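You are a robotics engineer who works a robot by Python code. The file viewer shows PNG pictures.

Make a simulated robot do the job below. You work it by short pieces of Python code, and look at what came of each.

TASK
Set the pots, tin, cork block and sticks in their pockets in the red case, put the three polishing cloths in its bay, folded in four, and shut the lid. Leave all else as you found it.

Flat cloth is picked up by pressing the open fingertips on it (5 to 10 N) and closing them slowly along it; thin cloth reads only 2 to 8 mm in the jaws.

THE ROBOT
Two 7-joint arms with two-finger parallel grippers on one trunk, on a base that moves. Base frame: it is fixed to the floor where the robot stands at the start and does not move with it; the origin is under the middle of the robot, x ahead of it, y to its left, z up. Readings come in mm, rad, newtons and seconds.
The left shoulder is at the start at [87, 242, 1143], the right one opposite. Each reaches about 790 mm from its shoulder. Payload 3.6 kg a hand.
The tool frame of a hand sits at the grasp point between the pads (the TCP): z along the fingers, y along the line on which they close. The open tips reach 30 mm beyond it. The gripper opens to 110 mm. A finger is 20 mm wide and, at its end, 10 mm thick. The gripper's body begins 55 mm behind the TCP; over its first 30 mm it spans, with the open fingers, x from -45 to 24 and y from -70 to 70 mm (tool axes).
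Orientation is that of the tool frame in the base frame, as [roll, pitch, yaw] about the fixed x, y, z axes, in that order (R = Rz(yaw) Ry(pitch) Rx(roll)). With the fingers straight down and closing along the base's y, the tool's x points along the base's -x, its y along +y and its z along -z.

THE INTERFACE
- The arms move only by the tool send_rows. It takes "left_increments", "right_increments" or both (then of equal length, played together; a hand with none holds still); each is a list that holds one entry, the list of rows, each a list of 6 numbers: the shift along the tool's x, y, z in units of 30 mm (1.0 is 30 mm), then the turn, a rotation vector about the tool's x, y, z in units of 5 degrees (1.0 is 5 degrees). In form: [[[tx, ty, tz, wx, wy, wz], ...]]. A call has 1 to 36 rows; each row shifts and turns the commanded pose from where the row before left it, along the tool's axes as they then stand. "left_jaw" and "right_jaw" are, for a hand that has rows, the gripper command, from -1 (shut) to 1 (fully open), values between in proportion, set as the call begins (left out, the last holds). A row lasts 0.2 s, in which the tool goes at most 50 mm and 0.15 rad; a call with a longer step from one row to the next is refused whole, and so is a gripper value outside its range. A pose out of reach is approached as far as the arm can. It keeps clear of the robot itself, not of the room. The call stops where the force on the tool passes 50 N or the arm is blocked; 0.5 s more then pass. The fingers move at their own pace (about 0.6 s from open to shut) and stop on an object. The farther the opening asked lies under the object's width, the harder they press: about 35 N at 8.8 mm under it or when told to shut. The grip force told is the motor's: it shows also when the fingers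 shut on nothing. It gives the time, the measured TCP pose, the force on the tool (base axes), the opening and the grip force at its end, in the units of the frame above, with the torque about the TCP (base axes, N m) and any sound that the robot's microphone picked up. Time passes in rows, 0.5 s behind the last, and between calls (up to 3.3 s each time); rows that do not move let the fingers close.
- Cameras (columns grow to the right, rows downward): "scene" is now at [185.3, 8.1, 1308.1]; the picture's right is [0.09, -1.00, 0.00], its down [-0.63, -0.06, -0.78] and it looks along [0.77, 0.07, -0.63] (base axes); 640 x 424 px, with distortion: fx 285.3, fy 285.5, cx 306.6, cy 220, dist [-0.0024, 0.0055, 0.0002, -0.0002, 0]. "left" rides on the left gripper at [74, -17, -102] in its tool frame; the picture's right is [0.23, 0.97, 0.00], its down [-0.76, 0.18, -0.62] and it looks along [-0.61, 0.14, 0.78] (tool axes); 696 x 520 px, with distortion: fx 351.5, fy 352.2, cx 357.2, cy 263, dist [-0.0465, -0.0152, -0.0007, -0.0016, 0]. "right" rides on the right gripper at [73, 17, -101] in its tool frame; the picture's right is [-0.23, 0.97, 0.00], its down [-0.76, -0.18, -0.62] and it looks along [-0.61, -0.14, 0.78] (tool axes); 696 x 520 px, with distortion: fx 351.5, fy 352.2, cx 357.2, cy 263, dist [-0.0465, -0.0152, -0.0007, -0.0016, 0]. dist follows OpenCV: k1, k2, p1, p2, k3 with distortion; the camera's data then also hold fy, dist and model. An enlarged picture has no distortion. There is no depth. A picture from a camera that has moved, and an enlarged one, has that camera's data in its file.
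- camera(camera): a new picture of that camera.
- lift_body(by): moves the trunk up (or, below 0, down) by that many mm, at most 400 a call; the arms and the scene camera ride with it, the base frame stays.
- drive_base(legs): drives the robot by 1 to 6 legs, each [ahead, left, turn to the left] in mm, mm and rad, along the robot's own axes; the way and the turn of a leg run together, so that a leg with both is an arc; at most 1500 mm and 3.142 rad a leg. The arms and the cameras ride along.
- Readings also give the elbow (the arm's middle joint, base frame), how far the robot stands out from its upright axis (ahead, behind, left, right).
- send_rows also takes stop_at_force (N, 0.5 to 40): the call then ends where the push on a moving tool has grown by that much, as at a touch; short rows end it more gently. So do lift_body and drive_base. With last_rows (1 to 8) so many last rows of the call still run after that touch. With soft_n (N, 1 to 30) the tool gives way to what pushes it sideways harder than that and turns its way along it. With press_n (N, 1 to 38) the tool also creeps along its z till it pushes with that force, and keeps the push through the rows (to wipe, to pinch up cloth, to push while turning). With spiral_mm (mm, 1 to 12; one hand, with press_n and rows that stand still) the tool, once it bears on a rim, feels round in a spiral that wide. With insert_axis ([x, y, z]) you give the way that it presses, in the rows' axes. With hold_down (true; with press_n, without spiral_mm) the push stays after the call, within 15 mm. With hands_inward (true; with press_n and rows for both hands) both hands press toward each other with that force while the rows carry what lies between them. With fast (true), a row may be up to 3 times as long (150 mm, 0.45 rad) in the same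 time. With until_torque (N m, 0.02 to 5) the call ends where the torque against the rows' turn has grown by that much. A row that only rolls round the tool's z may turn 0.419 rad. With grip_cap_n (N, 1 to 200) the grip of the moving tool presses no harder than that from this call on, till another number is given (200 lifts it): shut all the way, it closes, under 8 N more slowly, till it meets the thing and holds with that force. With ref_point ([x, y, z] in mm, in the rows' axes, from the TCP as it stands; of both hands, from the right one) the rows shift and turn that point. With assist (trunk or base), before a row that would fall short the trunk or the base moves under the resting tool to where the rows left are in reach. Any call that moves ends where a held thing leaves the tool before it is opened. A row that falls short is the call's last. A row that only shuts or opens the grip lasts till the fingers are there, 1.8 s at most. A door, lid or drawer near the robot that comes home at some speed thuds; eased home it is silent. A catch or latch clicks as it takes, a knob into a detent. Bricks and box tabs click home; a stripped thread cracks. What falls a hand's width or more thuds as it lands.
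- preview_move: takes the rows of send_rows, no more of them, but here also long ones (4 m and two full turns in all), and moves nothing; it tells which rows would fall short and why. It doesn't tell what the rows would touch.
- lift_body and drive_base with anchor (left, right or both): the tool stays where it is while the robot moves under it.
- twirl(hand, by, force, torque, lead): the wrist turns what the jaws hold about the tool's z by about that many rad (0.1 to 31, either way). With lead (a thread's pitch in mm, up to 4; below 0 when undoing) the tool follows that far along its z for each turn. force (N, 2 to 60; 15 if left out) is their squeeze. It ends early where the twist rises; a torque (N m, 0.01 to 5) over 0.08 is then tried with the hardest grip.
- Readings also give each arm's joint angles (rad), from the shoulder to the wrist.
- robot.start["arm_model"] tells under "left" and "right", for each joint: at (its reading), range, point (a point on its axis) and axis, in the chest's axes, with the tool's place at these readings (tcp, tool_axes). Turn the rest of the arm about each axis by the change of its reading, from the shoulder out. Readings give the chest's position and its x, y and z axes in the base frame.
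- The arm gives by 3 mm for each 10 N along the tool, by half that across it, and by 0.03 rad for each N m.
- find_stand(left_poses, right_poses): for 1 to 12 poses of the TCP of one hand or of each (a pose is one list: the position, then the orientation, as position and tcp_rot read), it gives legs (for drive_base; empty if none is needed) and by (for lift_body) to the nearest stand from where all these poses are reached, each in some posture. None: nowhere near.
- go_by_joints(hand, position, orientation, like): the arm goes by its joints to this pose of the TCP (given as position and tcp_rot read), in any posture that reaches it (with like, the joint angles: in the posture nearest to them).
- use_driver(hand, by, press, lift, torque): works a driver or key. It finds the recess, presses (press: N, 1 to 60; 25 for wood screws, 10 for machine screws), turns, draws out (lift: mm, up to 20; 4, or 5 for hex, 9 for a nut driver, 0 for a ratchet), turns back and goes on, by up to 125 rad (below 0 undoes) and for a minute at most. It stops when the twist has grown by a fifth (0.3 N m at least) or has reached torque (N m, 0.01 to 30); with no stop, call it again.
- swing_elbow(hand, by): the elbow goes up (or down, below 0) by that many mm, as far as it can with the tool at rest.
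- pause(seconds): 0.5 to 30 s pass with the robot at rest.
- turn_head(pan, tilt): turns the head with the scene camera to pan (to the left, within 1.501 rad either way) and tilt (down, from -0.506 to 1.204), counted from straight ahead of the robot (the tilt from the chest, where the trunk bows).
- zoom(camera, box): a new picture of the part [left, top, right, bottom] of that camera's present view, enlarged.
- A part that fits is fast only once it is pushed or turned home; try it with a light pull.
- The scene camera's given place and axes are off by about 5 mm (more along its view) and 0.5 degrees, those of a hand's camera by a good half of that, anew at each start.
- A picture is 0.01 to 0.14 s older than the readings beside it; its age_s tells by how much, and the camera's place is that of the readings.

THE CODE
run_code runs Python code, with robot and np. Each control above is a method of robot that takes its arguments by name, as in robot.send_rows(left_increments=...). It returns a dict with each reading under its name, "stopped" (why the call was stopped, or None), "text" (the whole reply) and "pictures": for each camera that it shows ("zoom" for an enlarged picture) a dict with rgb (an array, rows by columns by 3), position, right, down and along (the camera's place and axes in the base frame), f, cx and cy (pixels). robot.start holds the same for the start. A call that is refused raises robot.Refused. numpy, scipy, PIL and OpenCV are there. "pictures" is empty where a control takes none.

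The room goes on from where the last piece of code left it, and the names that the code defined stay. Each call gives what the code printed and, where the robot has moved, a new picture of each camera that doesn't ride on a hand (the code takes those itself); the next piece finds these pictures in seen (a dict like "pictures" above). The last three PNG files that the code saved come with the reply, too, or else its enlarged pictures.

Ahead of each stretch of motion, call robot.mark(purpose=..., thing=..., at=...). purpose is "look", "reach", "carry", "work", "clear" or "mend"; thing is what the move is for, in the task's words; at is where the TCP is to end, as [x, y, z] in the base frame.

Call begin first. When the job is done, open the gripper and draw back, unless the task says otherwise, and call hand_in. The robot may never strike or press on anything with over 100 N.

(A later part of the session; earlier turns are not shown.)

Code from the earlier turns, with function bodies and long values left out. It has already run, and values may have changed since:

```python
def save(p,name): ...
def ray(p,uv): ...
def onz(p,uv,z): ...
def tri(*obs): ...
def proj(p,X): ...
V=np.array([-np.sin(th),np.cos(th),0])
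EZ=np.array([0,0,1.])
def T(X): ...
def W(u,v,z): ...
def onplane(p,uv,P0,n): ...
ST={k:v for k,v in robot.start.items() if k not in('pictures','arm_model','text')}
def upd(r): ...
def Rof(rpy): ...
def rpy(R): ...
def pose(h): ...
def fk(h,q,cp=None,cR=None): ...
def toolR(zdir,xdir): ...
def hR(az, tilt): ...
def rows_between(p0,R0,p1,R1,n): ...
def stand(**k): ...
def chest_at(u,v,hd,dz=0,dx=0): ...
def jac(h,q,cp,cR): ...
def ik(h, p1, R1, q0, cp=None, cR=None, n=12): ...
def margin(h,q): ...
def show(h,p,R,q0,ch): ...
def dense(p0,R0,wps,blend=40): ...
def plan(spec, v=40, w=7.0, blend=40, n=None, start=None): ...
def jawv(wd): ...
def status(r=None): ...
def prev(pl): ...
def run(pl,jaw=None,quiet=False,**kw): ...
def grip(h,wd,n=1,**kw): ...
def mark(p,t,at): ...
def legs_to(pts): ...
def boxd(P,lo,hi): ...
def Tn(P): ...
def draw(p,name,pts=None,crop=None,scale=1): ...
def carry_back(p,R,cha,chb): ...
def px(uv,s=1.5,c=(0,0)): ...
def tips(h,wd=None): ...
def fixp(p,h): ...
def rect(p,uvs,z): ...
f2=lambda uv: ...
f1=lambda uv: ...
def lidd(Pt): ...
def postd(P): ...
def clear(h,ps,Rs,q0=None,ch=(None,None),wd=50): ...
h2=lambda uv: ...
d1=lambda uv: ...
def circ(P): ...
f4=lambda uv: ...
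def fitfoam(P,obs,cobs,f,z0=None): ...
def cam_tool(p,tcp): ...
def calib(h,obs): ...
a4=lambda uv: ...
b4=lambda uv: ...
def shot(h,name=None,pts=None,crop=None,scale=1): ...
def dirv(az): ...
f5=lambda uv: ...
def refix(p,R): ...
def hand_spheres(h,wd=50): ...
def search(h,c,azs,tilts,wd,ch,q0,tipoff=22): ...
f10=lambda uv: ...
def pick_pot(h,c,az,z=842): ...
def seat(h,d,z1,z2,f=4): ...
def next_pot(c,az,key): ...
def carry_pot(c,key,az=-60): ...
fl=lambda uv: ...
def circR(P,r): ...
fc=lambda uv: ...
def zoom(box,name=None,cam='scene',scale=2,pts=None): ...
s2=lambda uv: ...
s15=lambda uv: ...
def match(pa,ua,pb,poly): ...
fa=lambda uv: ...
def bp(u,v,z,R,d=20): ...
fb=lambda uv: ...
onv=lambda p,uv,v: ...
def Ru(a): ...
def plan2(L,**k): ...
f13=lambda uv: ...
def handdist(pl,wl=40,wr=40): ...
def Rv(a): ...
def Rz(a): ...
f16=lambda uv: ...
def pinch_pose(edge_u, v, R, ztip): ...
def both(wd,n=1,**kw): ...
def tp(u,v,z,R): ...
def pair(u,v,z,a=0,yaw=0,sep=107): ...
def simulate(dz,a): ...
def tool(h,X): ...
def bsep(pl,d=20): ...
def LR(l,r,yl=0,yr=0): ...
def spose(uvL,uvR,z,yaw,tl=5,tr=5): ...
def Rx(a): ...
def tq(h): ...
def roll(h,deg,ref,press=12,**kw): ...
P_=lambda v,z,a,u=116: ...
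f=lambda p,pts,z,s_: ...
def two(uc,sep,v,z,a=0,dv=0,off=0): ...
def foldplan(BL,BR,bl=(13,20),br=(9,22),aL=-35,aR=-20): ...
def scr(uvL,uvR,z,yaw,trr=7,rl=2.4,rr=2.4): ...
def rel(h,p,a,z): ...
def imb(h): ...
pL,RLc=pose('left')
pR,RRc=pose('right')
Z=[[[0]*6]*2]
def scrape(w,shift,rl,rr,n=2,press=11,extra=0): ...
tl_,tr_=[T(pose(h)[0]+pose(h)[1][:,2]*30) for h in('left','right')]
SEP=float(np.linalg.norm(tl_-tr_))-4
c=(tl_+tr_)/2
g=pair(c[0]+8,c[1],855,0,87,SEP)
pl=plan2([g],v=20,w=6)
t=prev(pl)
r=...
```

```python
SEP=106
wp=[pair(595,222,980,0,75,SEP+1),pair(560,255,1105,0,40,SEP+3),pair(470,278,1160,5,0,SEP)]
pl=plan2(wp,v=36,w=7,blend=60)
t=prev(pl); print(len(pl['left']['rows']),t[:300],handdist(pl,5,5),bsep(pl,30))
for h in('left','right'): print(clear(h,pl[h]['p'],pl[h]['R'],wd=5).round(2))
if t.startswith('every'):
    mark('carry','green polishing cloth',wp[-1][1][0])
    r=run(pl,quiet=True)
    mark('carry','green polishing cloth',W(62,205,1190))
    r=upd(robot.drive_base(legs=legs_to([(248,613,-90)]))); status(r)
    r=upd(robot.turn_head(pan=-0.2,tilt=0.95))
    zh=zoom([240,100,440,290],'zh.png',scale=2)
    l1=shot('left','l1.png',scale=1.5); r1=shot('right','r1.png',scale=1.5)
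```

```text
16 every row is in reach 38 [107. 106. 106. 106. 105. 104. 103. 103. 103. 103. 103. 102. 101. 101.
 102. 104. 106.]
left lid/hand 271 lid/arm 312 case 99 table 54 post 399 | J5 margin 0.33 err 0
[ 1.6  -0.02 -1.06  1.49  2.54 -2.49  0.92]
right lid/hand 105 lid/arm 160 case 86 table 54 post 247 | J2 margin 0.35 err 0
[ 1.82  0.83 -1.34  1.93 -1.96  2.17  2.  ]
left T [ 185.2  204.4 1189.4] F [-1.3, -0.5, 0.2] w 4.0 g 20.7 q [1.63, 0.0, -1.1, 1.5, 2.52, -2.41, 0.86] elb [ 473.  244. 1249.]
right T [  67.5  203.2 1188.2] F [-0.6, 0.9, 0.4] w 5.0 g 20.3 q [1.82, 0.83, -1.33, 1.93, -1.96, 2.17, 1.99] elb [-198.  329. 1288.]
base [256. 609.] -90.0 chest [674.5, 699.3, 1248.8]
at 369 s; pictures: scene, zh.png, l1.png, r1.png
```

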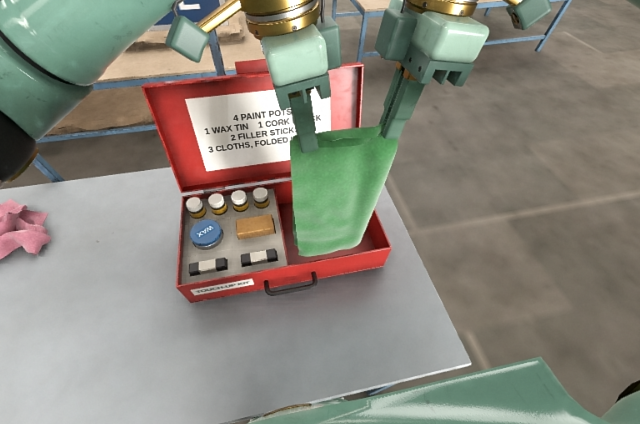

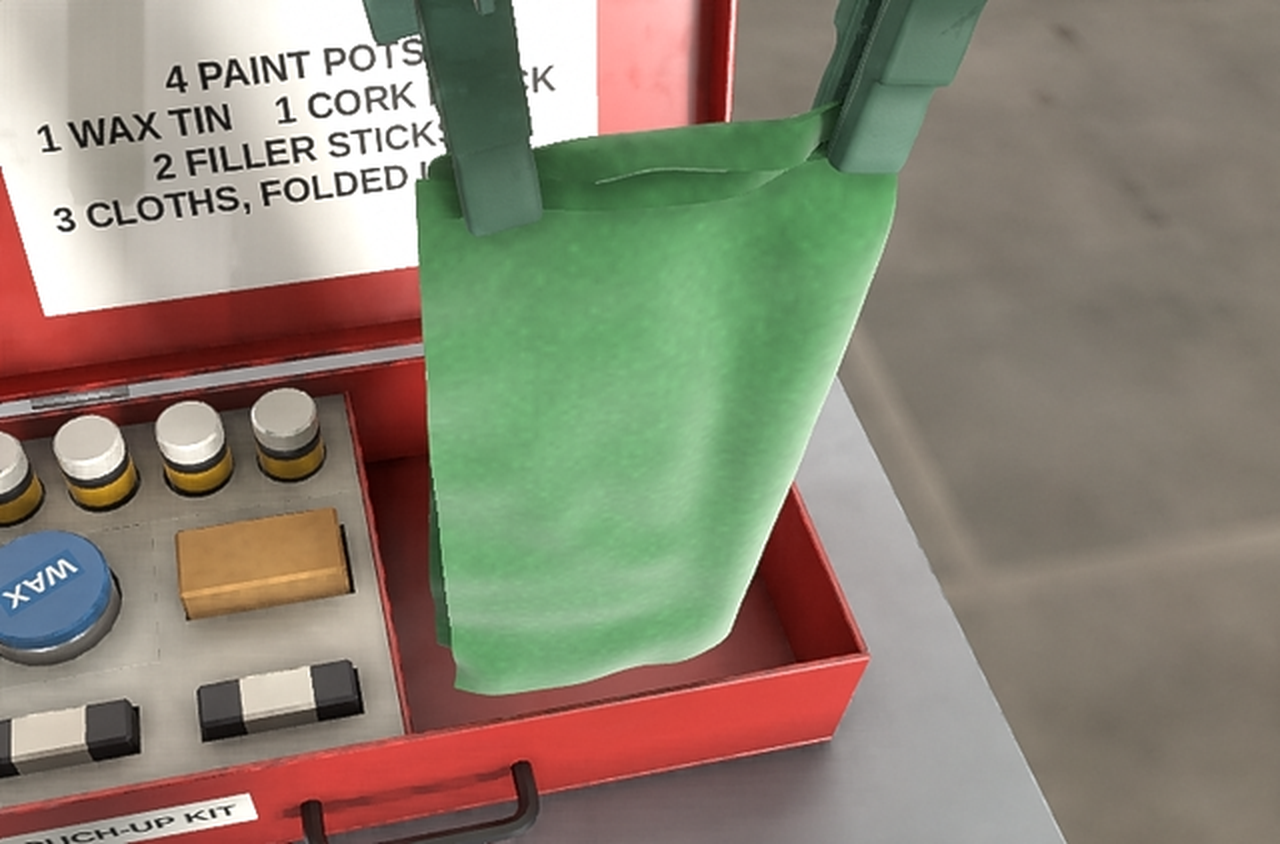

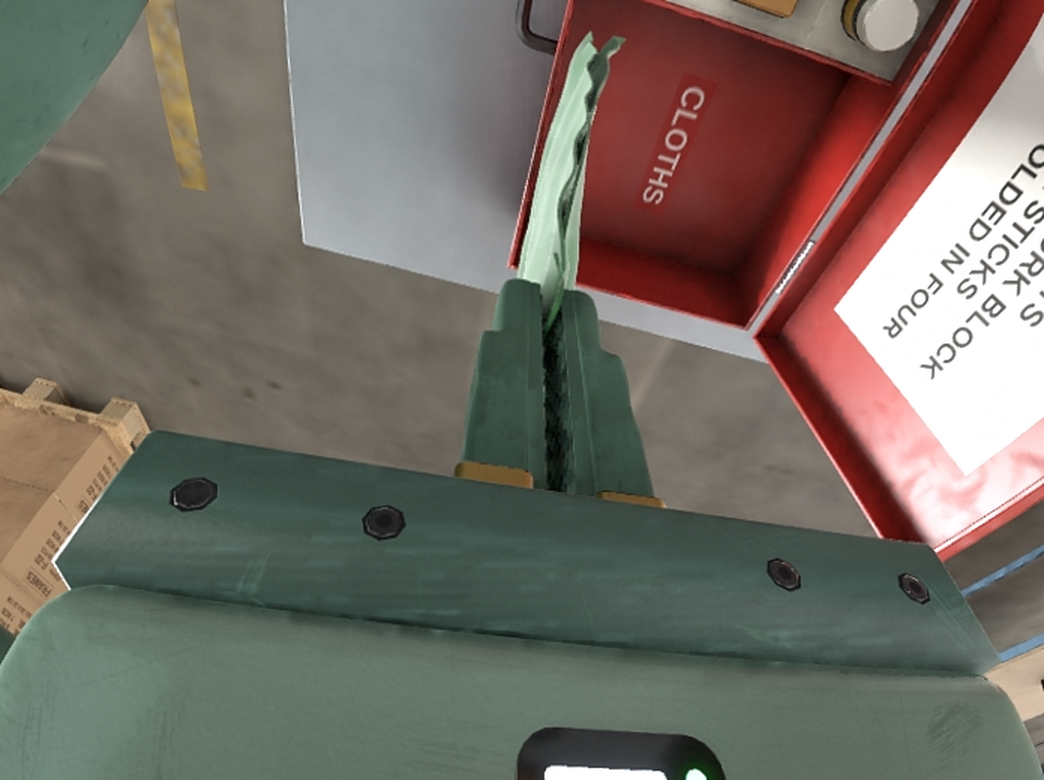

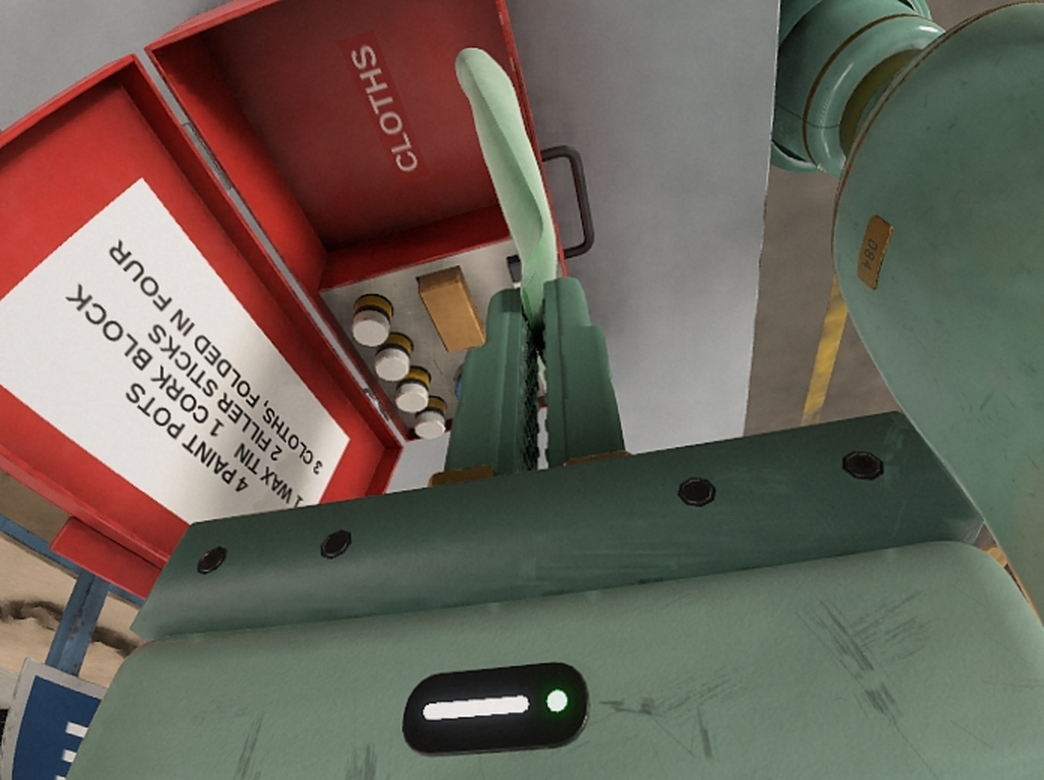

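```python
print(f(zh,[(440,642),(455,688),(520,694),(600,680),(680,662),(725,640)],907,2))
print('left cam',f(l1,[(590,33),(626,40)],907,1.5),'right cam',f(r1,[(470,50)],907,1.5))
for a,b in [((455,688),(590,33)),((440,642),(626,40))]:
    X,e=tri((zh,px(a,2)),(l1,px(b))); print(T(X).round(),e)
print('case',f(zh,[(868,655)],879,2),f(l1,[(510,265),(750,330)],879,1.5))
print([T(pose(h)[0]+pose(h)[1][:,2]*30).round() for h in('left','right')])
P_=lambda v,z,a,u=115: pair(u,v,z,a,0,SEP)
wp=[P_(207,1062,5),P_(150,1043,2),P_(95,1015,-2),P_(58,965,-5),P_(40,908,-8)]
pl=plan2(wp,v=26,blend=20)
t=prev(pl); print(len(pl['left']['rows']),t[:300])
for h in('left','right'): print(clear(h,pl[h]['p'],pl[h]['R'],wd=5).round(2))
```

```text
[[206, 195], [203, 219], [176, 228], [141, 228], [104, 226], [82, 219]]
left cam [[201, 210], [203, 188]] right cam [[60, 198]]
[200. 210. 892.] [2.3, 2.3]
[203. 188. 895.] [2.1, 2.1]
case [[10, 225]] [[7, 226], [7, -4]]
[array([ 183.,  208., 1160.]), array([  74.,  207., 1159.])]
14 every row is in reach
left lid/hand 29 lid/arm 91 case 26 table 110 post 210 | J2 margin 0.15 err 0
[ 1.19 -0.25 -0.96  0.73  1.26 -1.72 -0.26]
right lid/hand 29 lid/arm 91 case 26 table 110 post 285 | J4 margin 0.51 err 0
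[ 1.34  0.62 -1.44  1.37 -2.23  1.48  1.87]
at 369 s; pictures: scene
```

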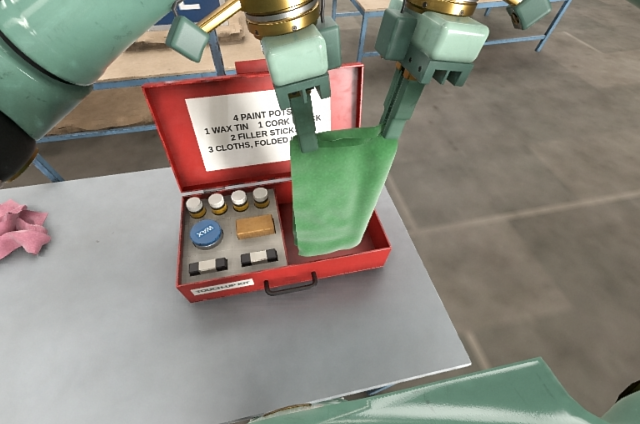

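```python
wp=[P_(201,1135,5),P_(201,1068,5),P_(148,1049,2),P_(96,1018,-2),P_(60,968,-6),P_(38,915,-10)]
pl=plan2(wp,v=26,blend=15)
t=prev(pl); print(len(pl['left']['rows']),t[:300])
for h in('left','right'): print(clear(h,pl[h]['p'],pl[h]['R'],wd=5).round(2))
if t.startswith('every'):
    mark('work','green polishing cloth, second fold in the bay',wp[-1][1][0])
    r=run(pl)
    zh=zoom([255,135,415,295],'zh.png',scale=2)
    l1=shot('left','l1.png',scale=1.5); r1=shot('right','r1.png',scale=1.5)
```

```text
14 every row is in reach
left lid/hand 33 lid/arm 98 case 33 table 117 post 212 | J2 margin 0.17 err 0
[ 1.18 -0.23 -0.97  0.8   1.25 -1.73 -0.23]
right lid/hand 33 lid/arm 98 case 33 table 117 post 286 | J4 margin 0.53 err 0
[ 1.34  0.64 -1.43  1.41 -2.25  1.47  1.9 ]
left T [172.6  43.  944.4] F [-1.0, 0.3, 0.2] w 4.0 g 20.9 q [1.18, -0.23, -0.96, 0.8, 1.24, -1.74, -0.22] elb [ 402.  285. 1121.]
right T [ 57.3  43.  944.4] F [-0.6, 0.7, 0.9] w 4.6 g 20.2 q [1.34, 0.64, -1.42, 1.41, -2.26, 1.48, 1.89] elb [-149.  301. 1164.]
base [256. 609.] -90.0 chest [676.7, 700.2, 1248.3]
>> left joints allow a turn about the tool's z of: [2.793, -3.316]
>> right joints allow a turn about the tool's z of: [1.396, -5.061]
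at 373 s; pictures: scene, zh.png, l1.png, r1.png
```

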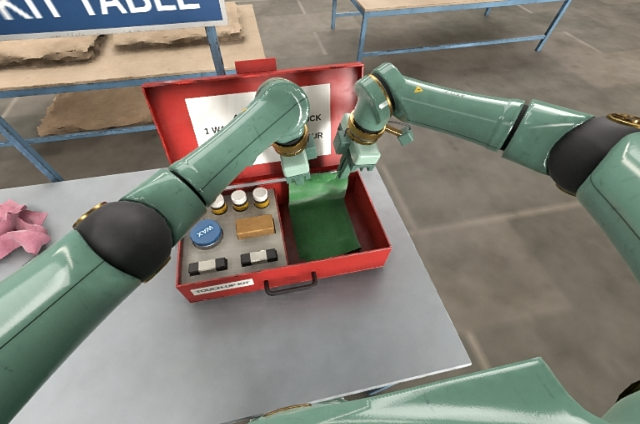

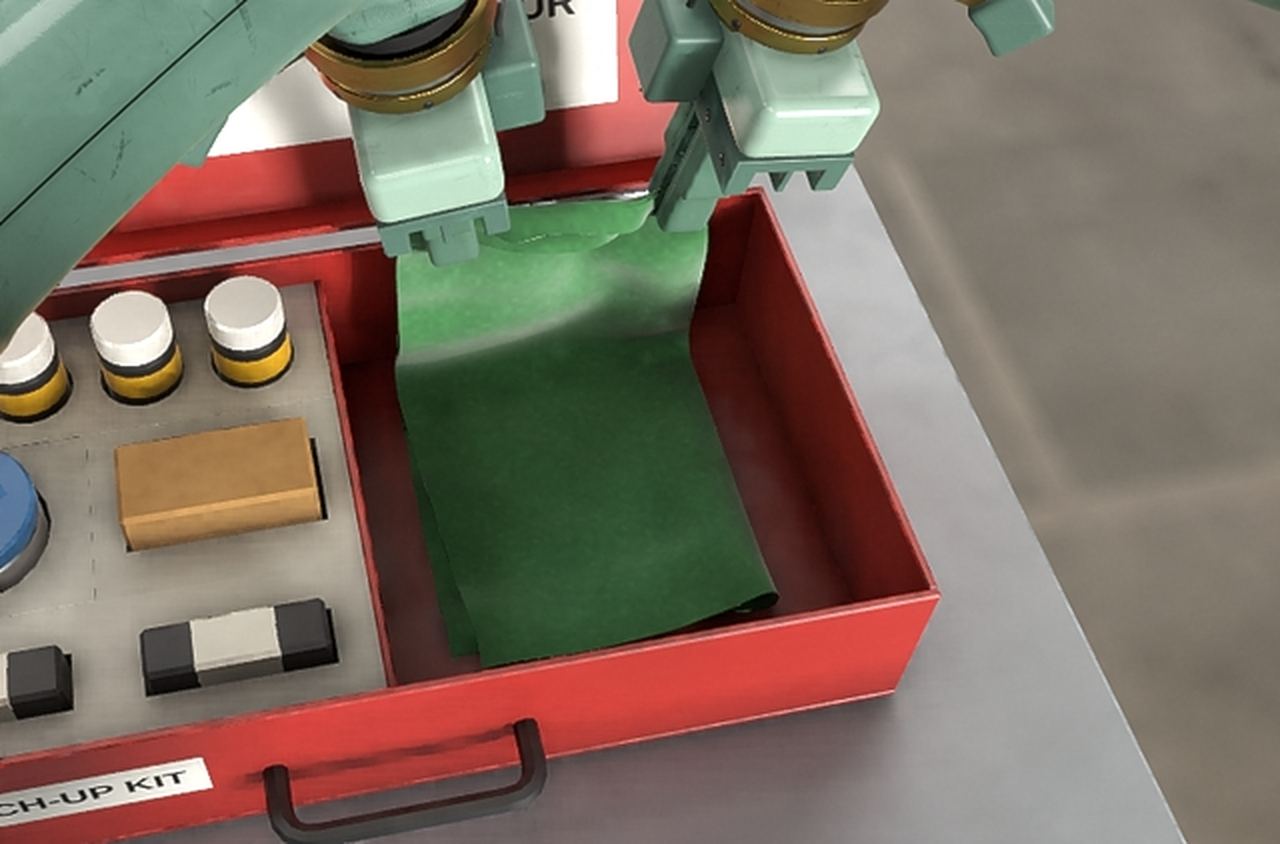

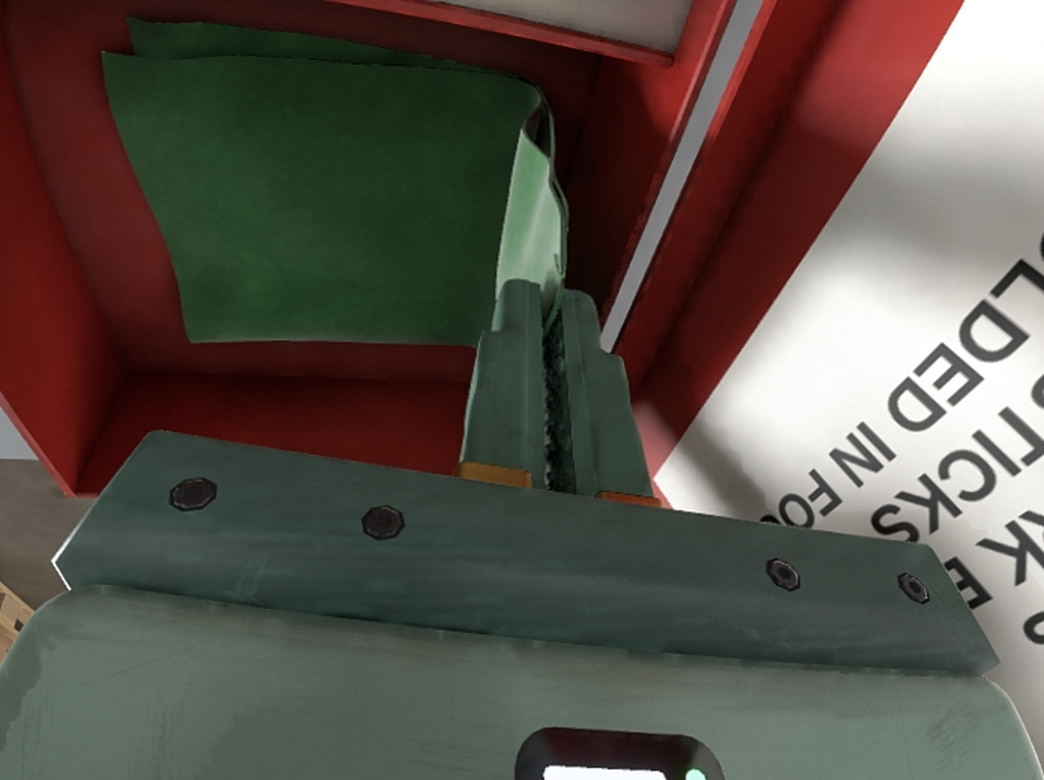

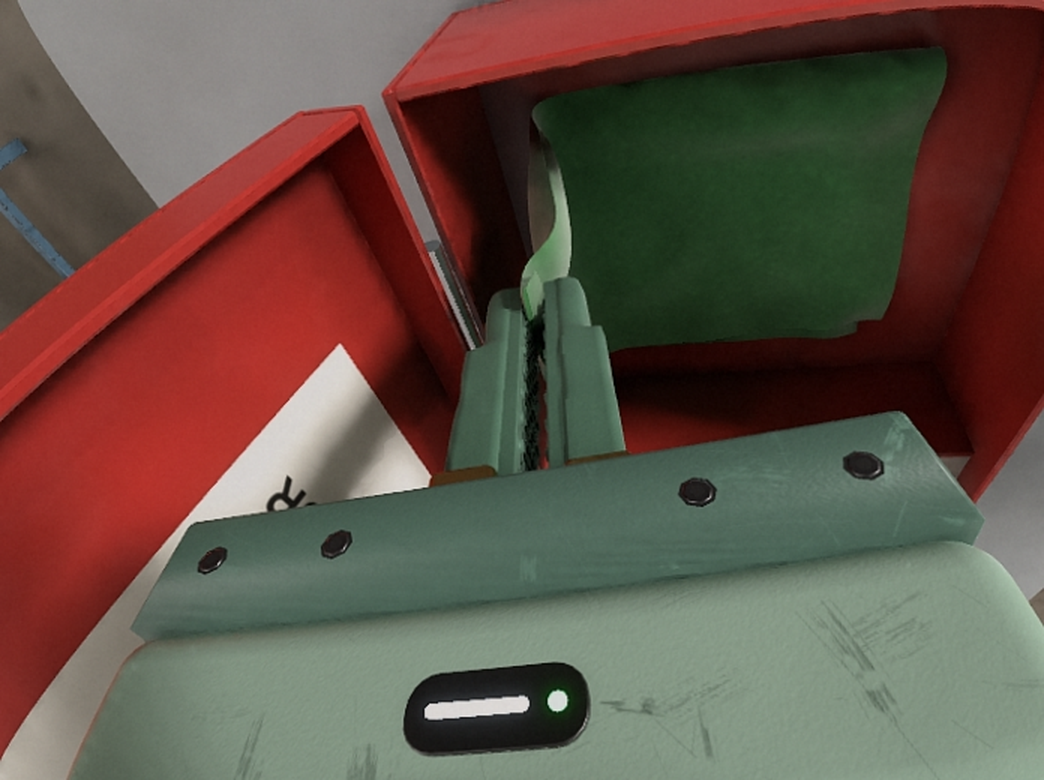

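```python
print('head',f(zh,[(452,655),(483,667),(778,597)],803,2),'left',f(l1,[(128,18),(103,52),(188,340)],803,1.5),'right',f(r1,[(943,48),(882,320)],804,1.5))
```

```text
head [[195, 175], [183, 183], [47, 175]] left [[194, 174], [182, 185], [41, 184]] right [[43, 180], [176, 186]]
at 373 s; pictures: none, as the robot has not moved
```

```python
wp=[P_(75,900,-10,114),P_(115,868,-11,113),P_(137,842,-12,113),P_(145,823,-12,113)]
pl=plan2(wp,v=22,blend=15)
t=prev(pl); print(len(pl['left']['rows']),t[:300])
def baygap(pl,wd=5):
    o=[]
    for h in pl:
        S=hand_spheres(h,wd); m=1e9
        for p,R in zip(pl[h]['p'],pl[h]['R']):
            P=Tn(S[:,:3]@R.T+p)
            for lo,hi in [([5,225,790],[437,230,880]),([5,-4,790],[437,0,880]),([4,-4,790],[9,229,880]),([220,-4,790],[437,229,863]),([235,10,790],[430,65,901]),([230,75,790],[430,210,885])]:
                m=min(m,(boxd(P,lo,hi)-S[:,3]).min())
        o.append(round(m))
    return o
print(baygap(pl,24))
if t.startswith('every') and min(baygap(pl,24))>4:
    r=run(pl)
    zh=zoom([255,150,415,310],'zh.png',scale=2)
    l1=shot('left','l1.png',scale=1.5); r1=shot('right','r1.png',scale=1.5)
```

```text
8 every row is in reach
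[11, 11]
left T [169.8 151.9 852.1] F [-1.0, 0.0, 0.6] w 4.0 g 20.5 q [0.84, -0.07, -1.13, 1.28, 1.06, -1.73, 0.04] elb [ 449.  338. 1029.]
right T [ 56.6 151.2 851.7] F [-0.4, 0.9, 0.7] w 4.6 g 19.5 q [1.07, 0.82, -1.48, 1.78, -2.51, 1.27, 2.25] elb [-193.  360. 1118.]
base [256. 609.] -90.0 chest [676.8, 700.7, 1250.1]
>> left joints allow a turn about the tool's z of: [3.142, -1.745]
>> right joints allow a turn about the tool's z of: [1.047, -5.934]
at 375 s; pictures: scene, zh.png, l1.png, r1.png
```

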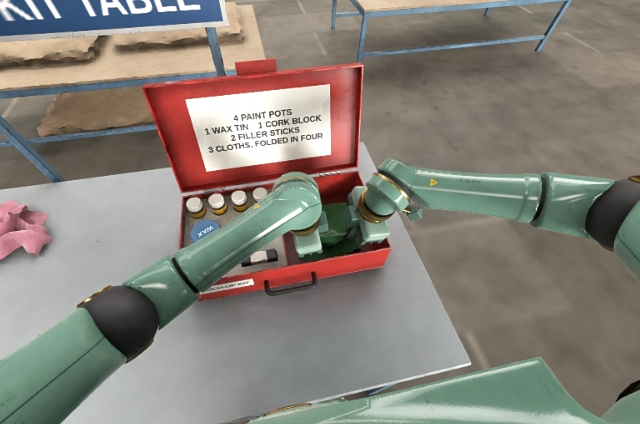

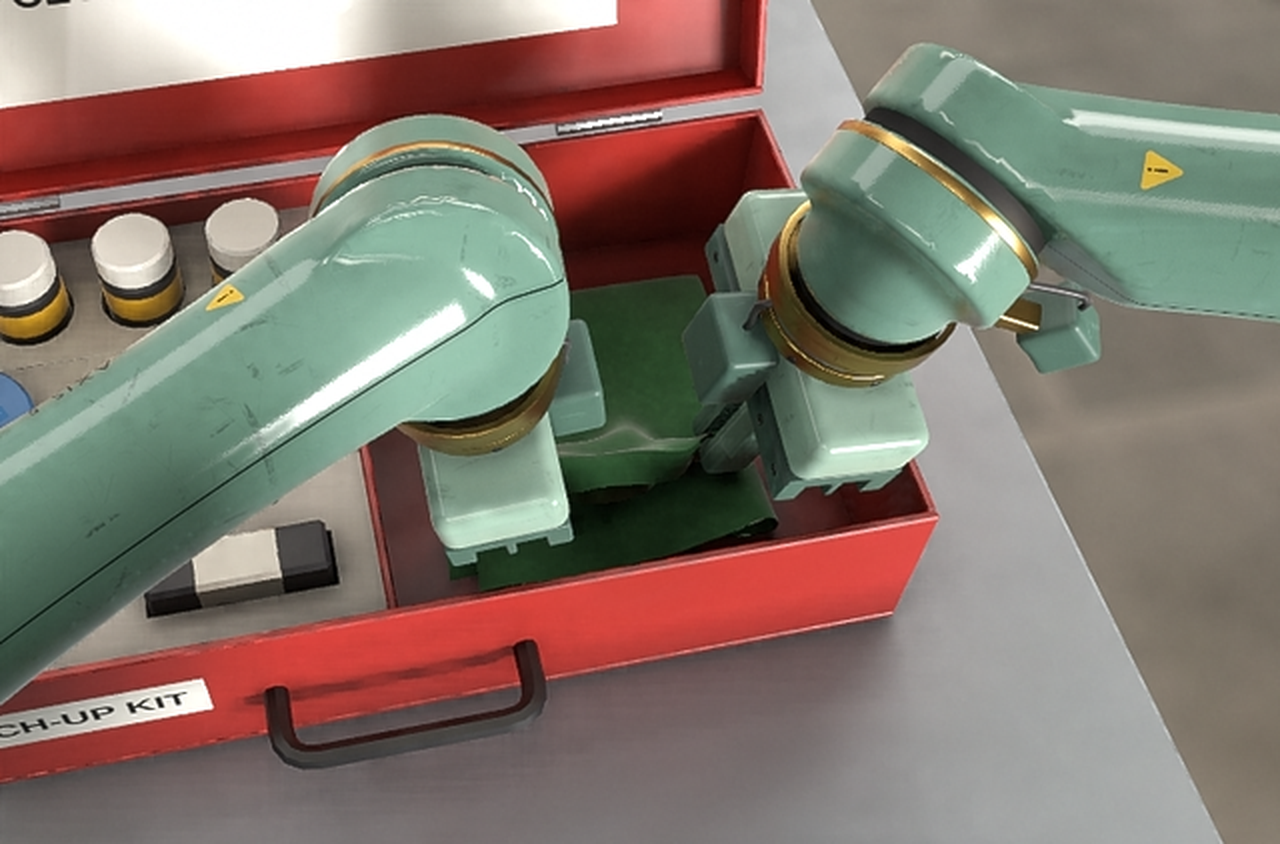

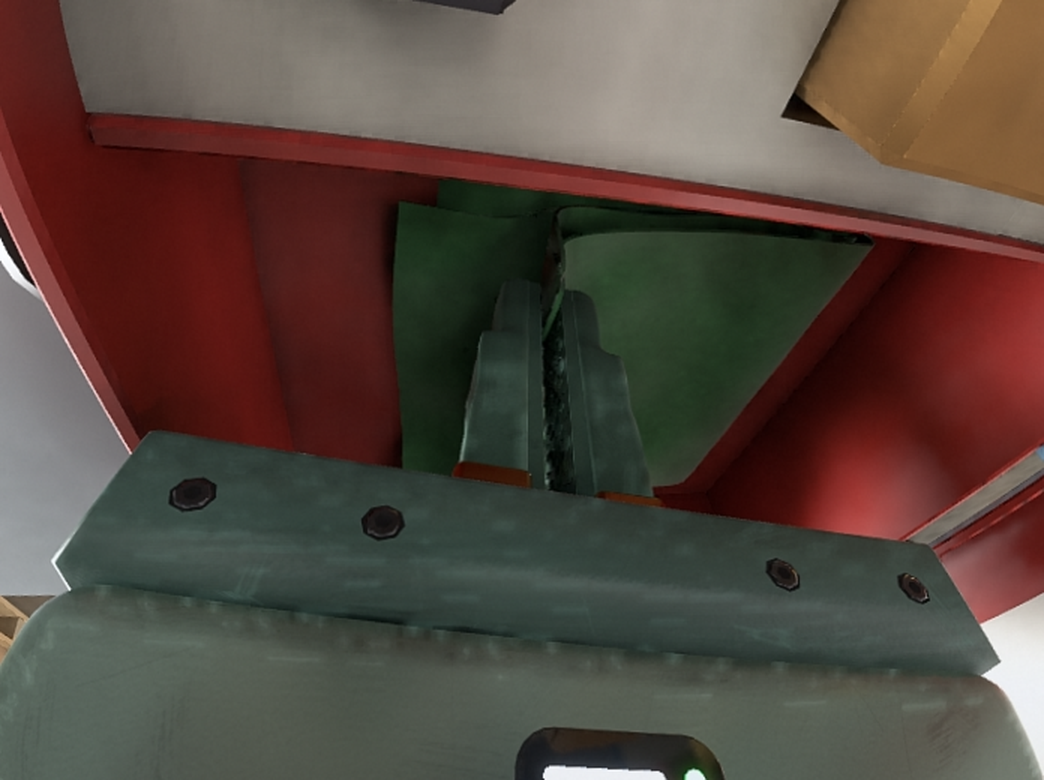

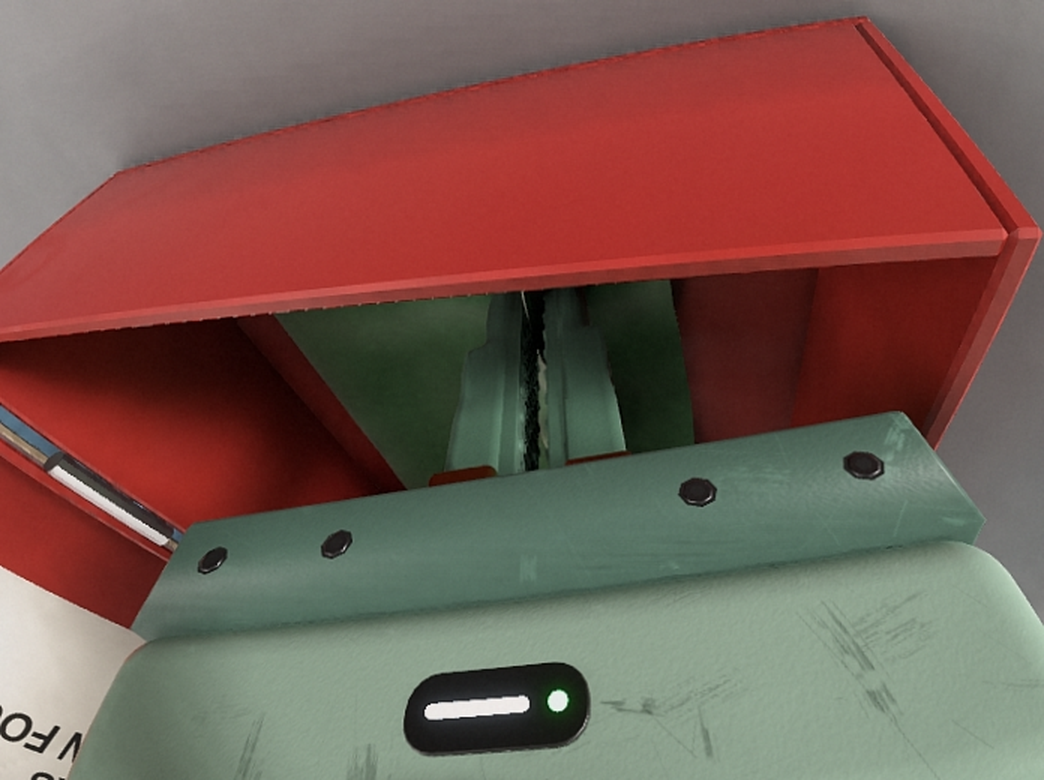

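```python
pL,RLc=pose('left'); pR,RRc=pose('right')
mark('clear','green polishing cloth',W(-20,250,1020))
r=both(24,1)
pl=plan({'left':[(pL+EZ*30+V*8,RLc),(pL+EZ*110+V*20,RLc),(W(380,260,1030),hR(-150,15))],'right':[(pR+EZ*30+V*8,RRc),(pR+EZ*110+V*20,RRc),(W(-30,250,1030),hR(-380+10,20))]},v=32,w=8,blend=25)
t=prev(pl); print(len(pl['left']['rows']),t[:200],baygap(pl,24))
for h in('left','right'): print(clear(h,pl[h]['p'],pl[h]['R'],wd=24).round(2))
if t.startswith('every'):
    r=run(pl)
    zh=zoom([270,170,400,285],'zh.png',scale=2)
    l1=shot('left','l1.png',scale=1.5); r1=shot('right','r1.png',scale=1.5)
```

```text
12 every row is in reach [11, 9]
left lid/hand 111 lid/arm 179 case -46 table 23 post 317 | J4 margin 0.16 err 0
[ 0.91  0.66 -0.88  2.36  1.99 -2.3   1.16]
right lid/hand 111 lid/arm 179 case -49 table 22 post 377 | J4 margin 0.28 err 0
[ 1.24  1.39 -1.25  2.23 -1.93  1.48  2.12]
left T [ 380.6  260.  1028.9] F [-1.1, 0.0, 0.4] w 23.8 g 0.2 q [0.91, 0.67, -0.88, 2.37, 1.99, -2.3, 1.16] elb [ 672.  356. 1083.]
right T [ -29.3  250.7 1030.2] F [-0.6, 1.2, 0.7] w 23.8 g 0.0 q [1.2, 1.39, -1.21, 2.25, -1.94, 1.48, 2.13] elb [-288.  477. 1219.]
base [256. 609.] -90.0 chest [676.8, 700.5, 1249.0]
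>> left joints allow a turn about the tool's z of: [4.363, -1.92]
>> right joints allow a turn about the tool's z of: [0.873, -5.061]
at 379 s; pictures: scene, zh.png, l1.png, r1.png
```

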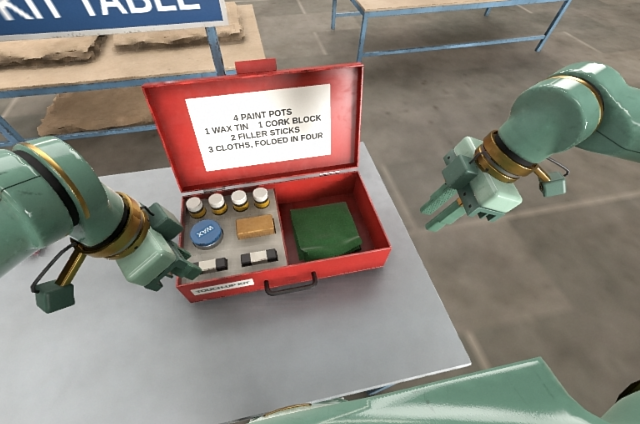

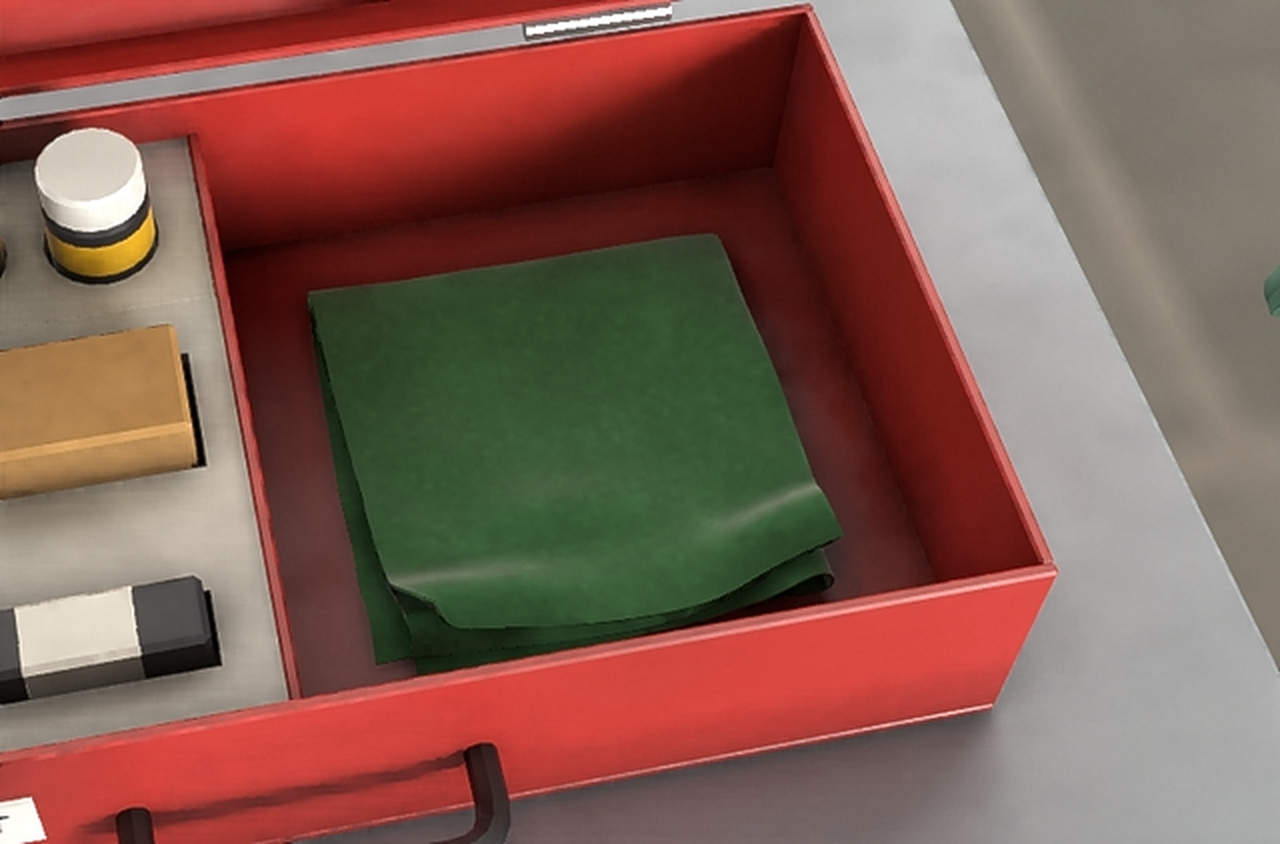

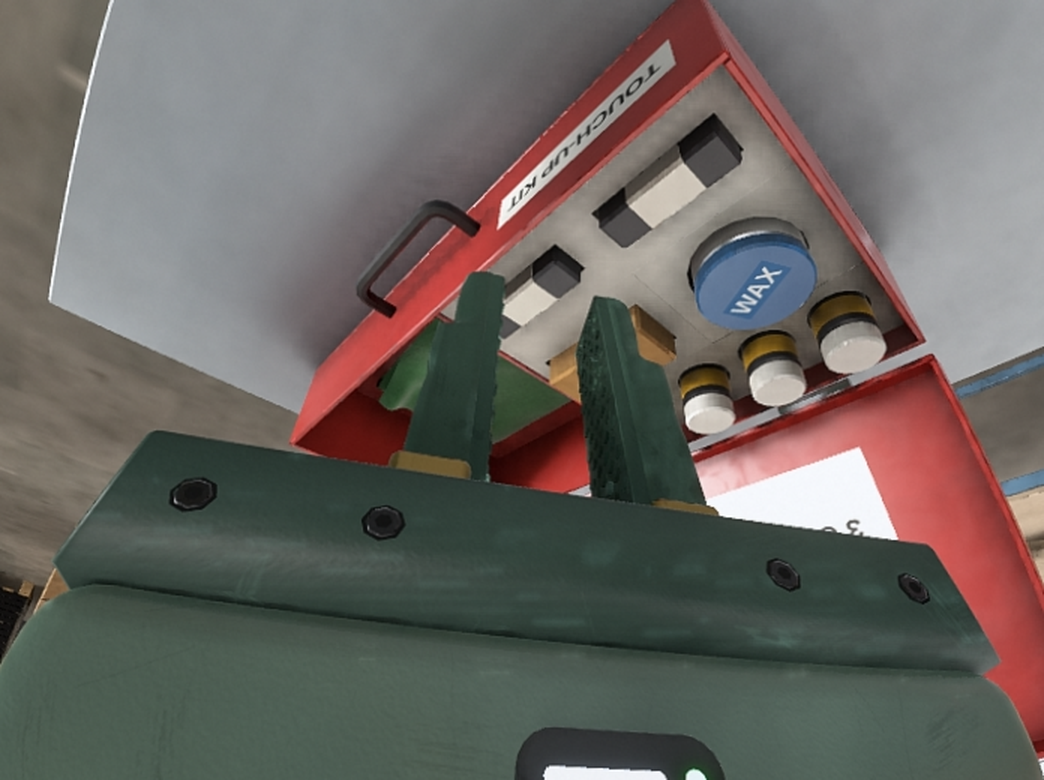

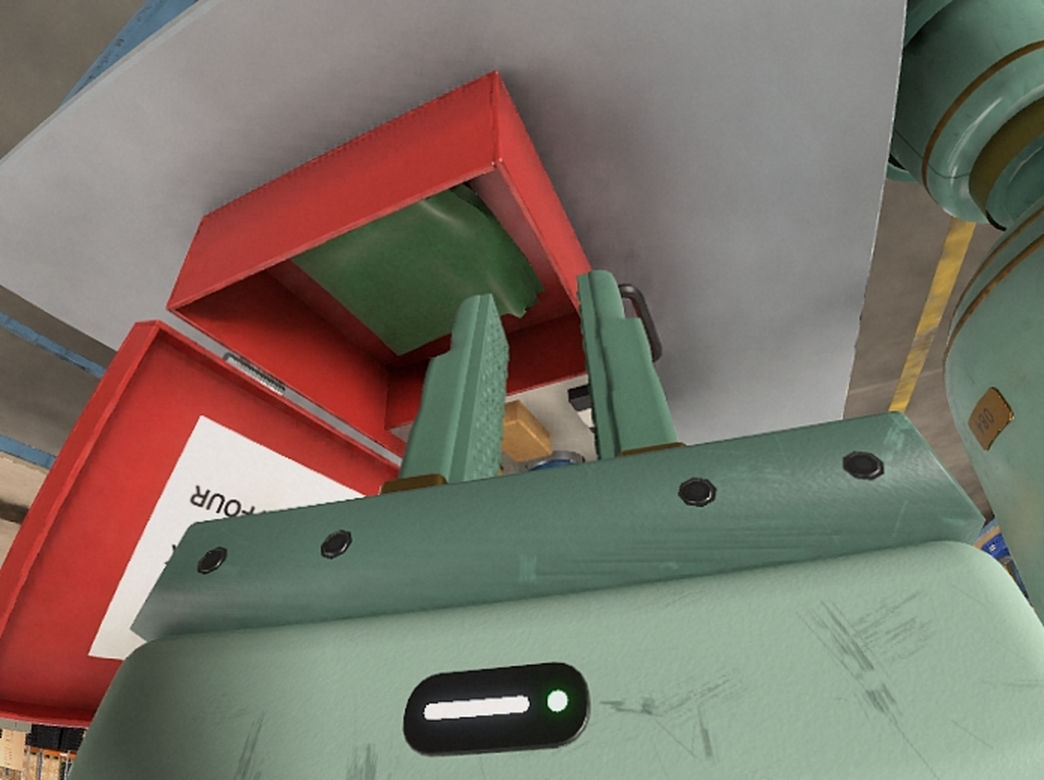

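```python
mark('reach','pink polishing cloth',W(808,-60,850))
r=upd(robot.turn_head(pan=0.3,tilt=0.85))
r=upd(robot.drive_base(legs=legs_to([(600,590,-90)]))); status(r)
s=shot('scene')
c=proj(s,W(870,-50,815)); print(c)
c=np.ravel(c)
zp=zoom([c[0]-50,c[1]-36,c[0]+50,c[1]+36],'zp.png',scale=2)
l1=shot('left','l1.png',scale=1.5)
```

```text
left T [ 728.6  239.5 1028.9] F [-0.7, 0.0, 0.0] w 23.8 g 0.0 q [0.91, 0.67, -0.88, 2.37, 1.99, -2.3, 1.16] elb [1021.  333. 1083.]
right T [ 318.8  232.2 1030.3] F [-0.5, 1.2, 0.8] w 23.8 g 0.1 q [1.2, 1.39, -1.21, 2.25, -1.94, 1.48, 2.13] elb [  60.  459. 1219.]
base [605. 592.] -90.5 chest [1026.4, 724.4, 1249.1]
[[277.41 208.44]]
at 383 s; pictures: scene, zp.png, l1.png
```

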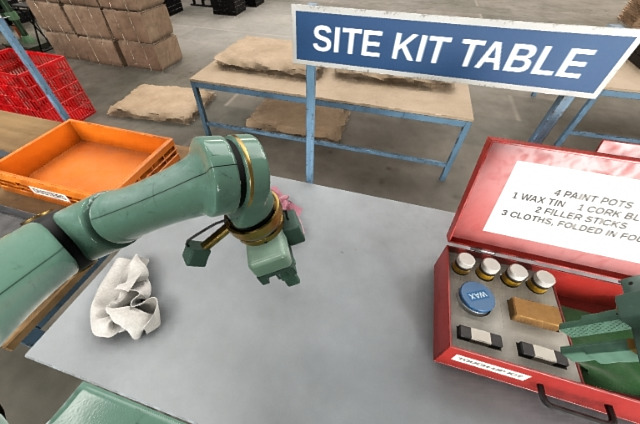

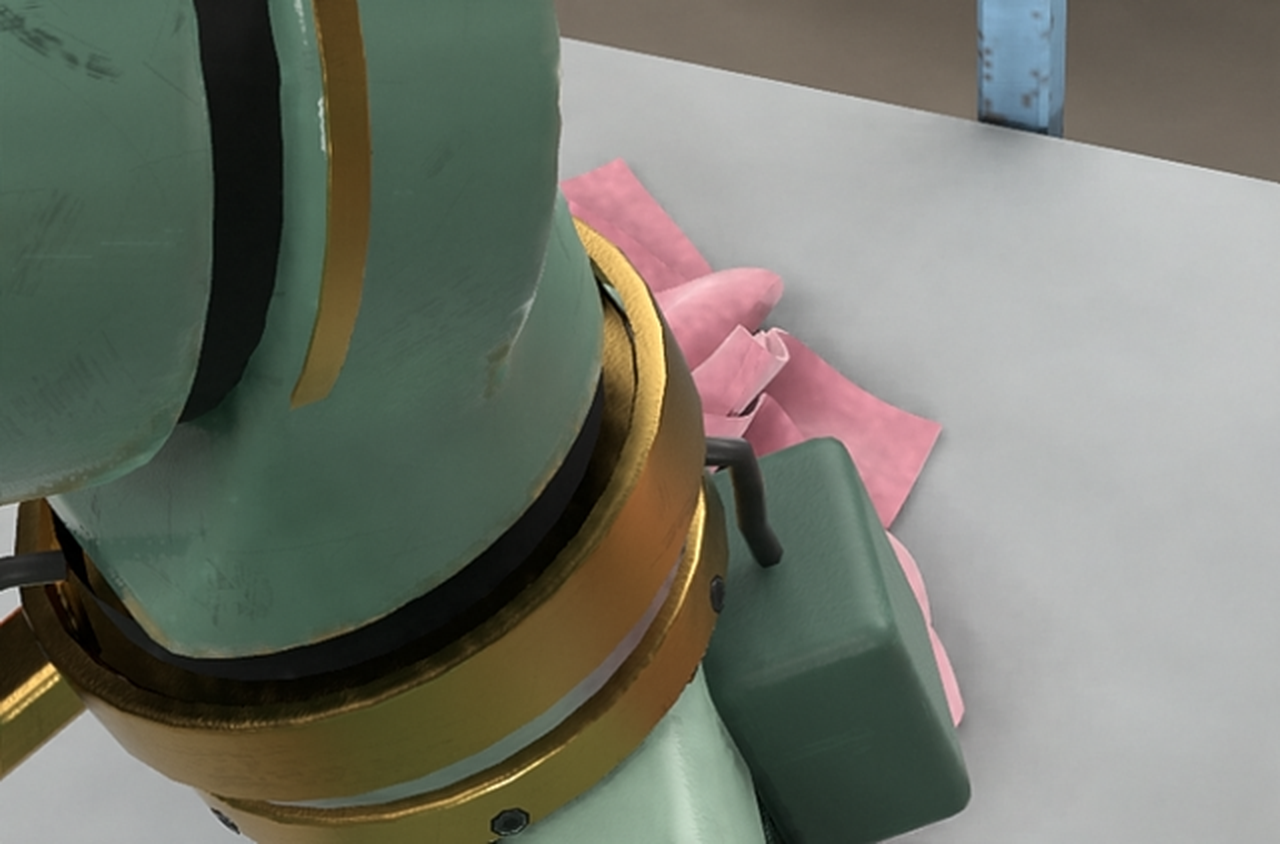

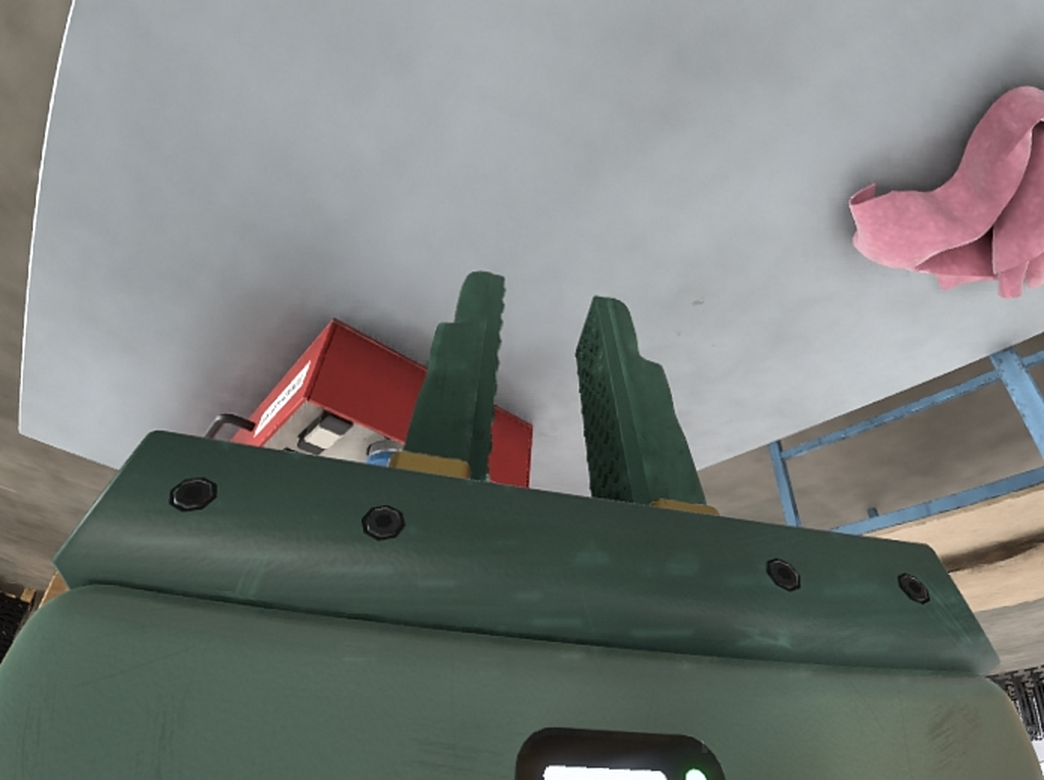

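```python
print(f(zp,[(943,428),(870,392),(790,335),(890,527),(623,159),(565,182),(710,268)],798,2))
print([ (k,ST[k]) for k in ST if 'stand' in k])
q0=np.array(ST['left_joint angles'])
for bu,bv in [(605,592),(590,560),(590,545),(560,545)]:
    for tl in (0,6,12):
        ch=chest_at(bu,bv,-90,100); q=q0.copy()
        for k in np.linspace(0,1,12):
            p=W(729-605+bu,240-592+bv,1029)*(1-k)+k*tp(820,-79,797,hR(-50,tl))[0]
            q,e,pts=ik('left',p,hR(-150+100*k,15+(tl-15)*k),q,*ch,n=6)
        print(bu,bv,tl,np.round(q,2),round(float(np.max(e)),1),margin('left',q).min().round(2))
```

```text
[[806, -86], [828, -93], [853, -106], [809, -51], [918, -156], [929, -143], [881, -123]]
[('stands out', [420.0, 300.0, 490.0, 610.0])]
605 592 0 [ 1.28  0.04 -0.69  0.29  1.06 -1.55  1.31] 46.3 0.26
605 592 6 [ 1.35 -0.05 -0.81  0.07  1.05 -1.34  1.21] 6.0 0.04
605 592 12 [ 1.19  0.08 -0.8   0.51  0.96 -1.5   1.47] 0.0 0.48
590 560 0 [ 1.18  0.16 -0.79  0.54  1.23 -1.66  1.43] 0.0 0.51
590 560 6 [ 1.09  0.21 -0.78  0.77  1.13 -1.69  1.55] 0.0 0.62
590 560 12 [ 1.03  0.23 -0.77  0.91  1.01 -1.7   1.64] 0.0 0.64
590 545 0 [ 1.11  0.24 -0.78  0.75  1.27 -1.75  1.54] 0.0 0.64
590 545 6 [ 1.04  0.26 -0.77  0.91  1.16 -1.76  1.63] 0.0 0.67
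590 545 12 [ 0.98  0.28 -0.77  1.03  1.03 -1.76  1.7 ] 0.0 0.68
560 545 0 [ 1.1   0.28 -0.75  0.75  1.27 -1.75  1.48] 0.0 0.68
560 545 6 [ 1.02  0.31 -0.74  0.92  1.16 -1.75  1.58] 0.0 0.71
560 545 12 [ 0.96  0.32 -0.73  1.04  1.04 -1.74  1.64] 0.0 0.73
at 383 s; pictures: none, as the robot has not moved
```

```python
mark('reach','pink polishing cloth, corner',W(816,-77,830))
r=upd(robot.drive_base(legs=legs_to([(595,556,-90)]))); status(r)
g=tp(814,-78,880,hR(-57,0))
pl=plan({'left':[(g[0]+EZ*30+V*40,g[1]),g]},v=40,w=8,blend=40)
t=prev(pl); print(len(pl['left']['rows']),t[:250])
print(clear('left',pl['left']['p'],pl['left']['R'],wd=42).round(2))
if t.startswith('every'):
    r=run(pl,jaw={'left':42})
    l1=shot('left','l1.png',scale=1.5)
    zl=zoom([250,100,550,320],'zl.png',cam='left',scale=1.5)
```

```text
left T [ 722.1  204.2 1028.9] F [-0.4, 0.2, 0.4] w 23.8 g 0.0 q [0.91, 0.67, -0.88, 2.36, 1.99, -2.3, 1.16] elb [1014.  300. 1083.]
right T [ 312.3  193.5 1029.9] F [-0.6, 1.4, 0.5] w 23.8 g 0.1 q [1.2, 1.39, -1.21, 2.25, -1.95, 1.48, 2.13] elb [  52.  419. 1219.]
base [593. 553.] -90.0 chest [1021.7, 687.1, 1249.0]
15 every row is in reach
left lid/hand 287 lid/arm 319 case 285 table 84 post 112 | J4 margin 0.15 err 0
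[ 1.28  0.13 -0.88  0.47  1.4  -1.78  1.36]
left T [814.  -77.6 910.6] F [-0.3, -0.2, -0.1] w 41.9 g 0.0 q [1.28, 0.13, -0.89, 0.47, 1.41, -1.79, 1.36] elb [ 858.  205. 1146.]
right T [ 312.2  193.7 1030. ] F [-1.0, 1.5, 0.7] w 23.8 g 0.0 q [1.2, 1.39, -1.21, 2.25, -1.95, 1.48, 2.13] elb [  52.  419. 1220.]
base [593. 553.] -89.9 chest [1021.5, 687.5, 1249.3]
>> left joints allow a turn about the tool's z of: [4.363, -1.571]
at 388 s; pictures: scene, l1.png, zl.png
```

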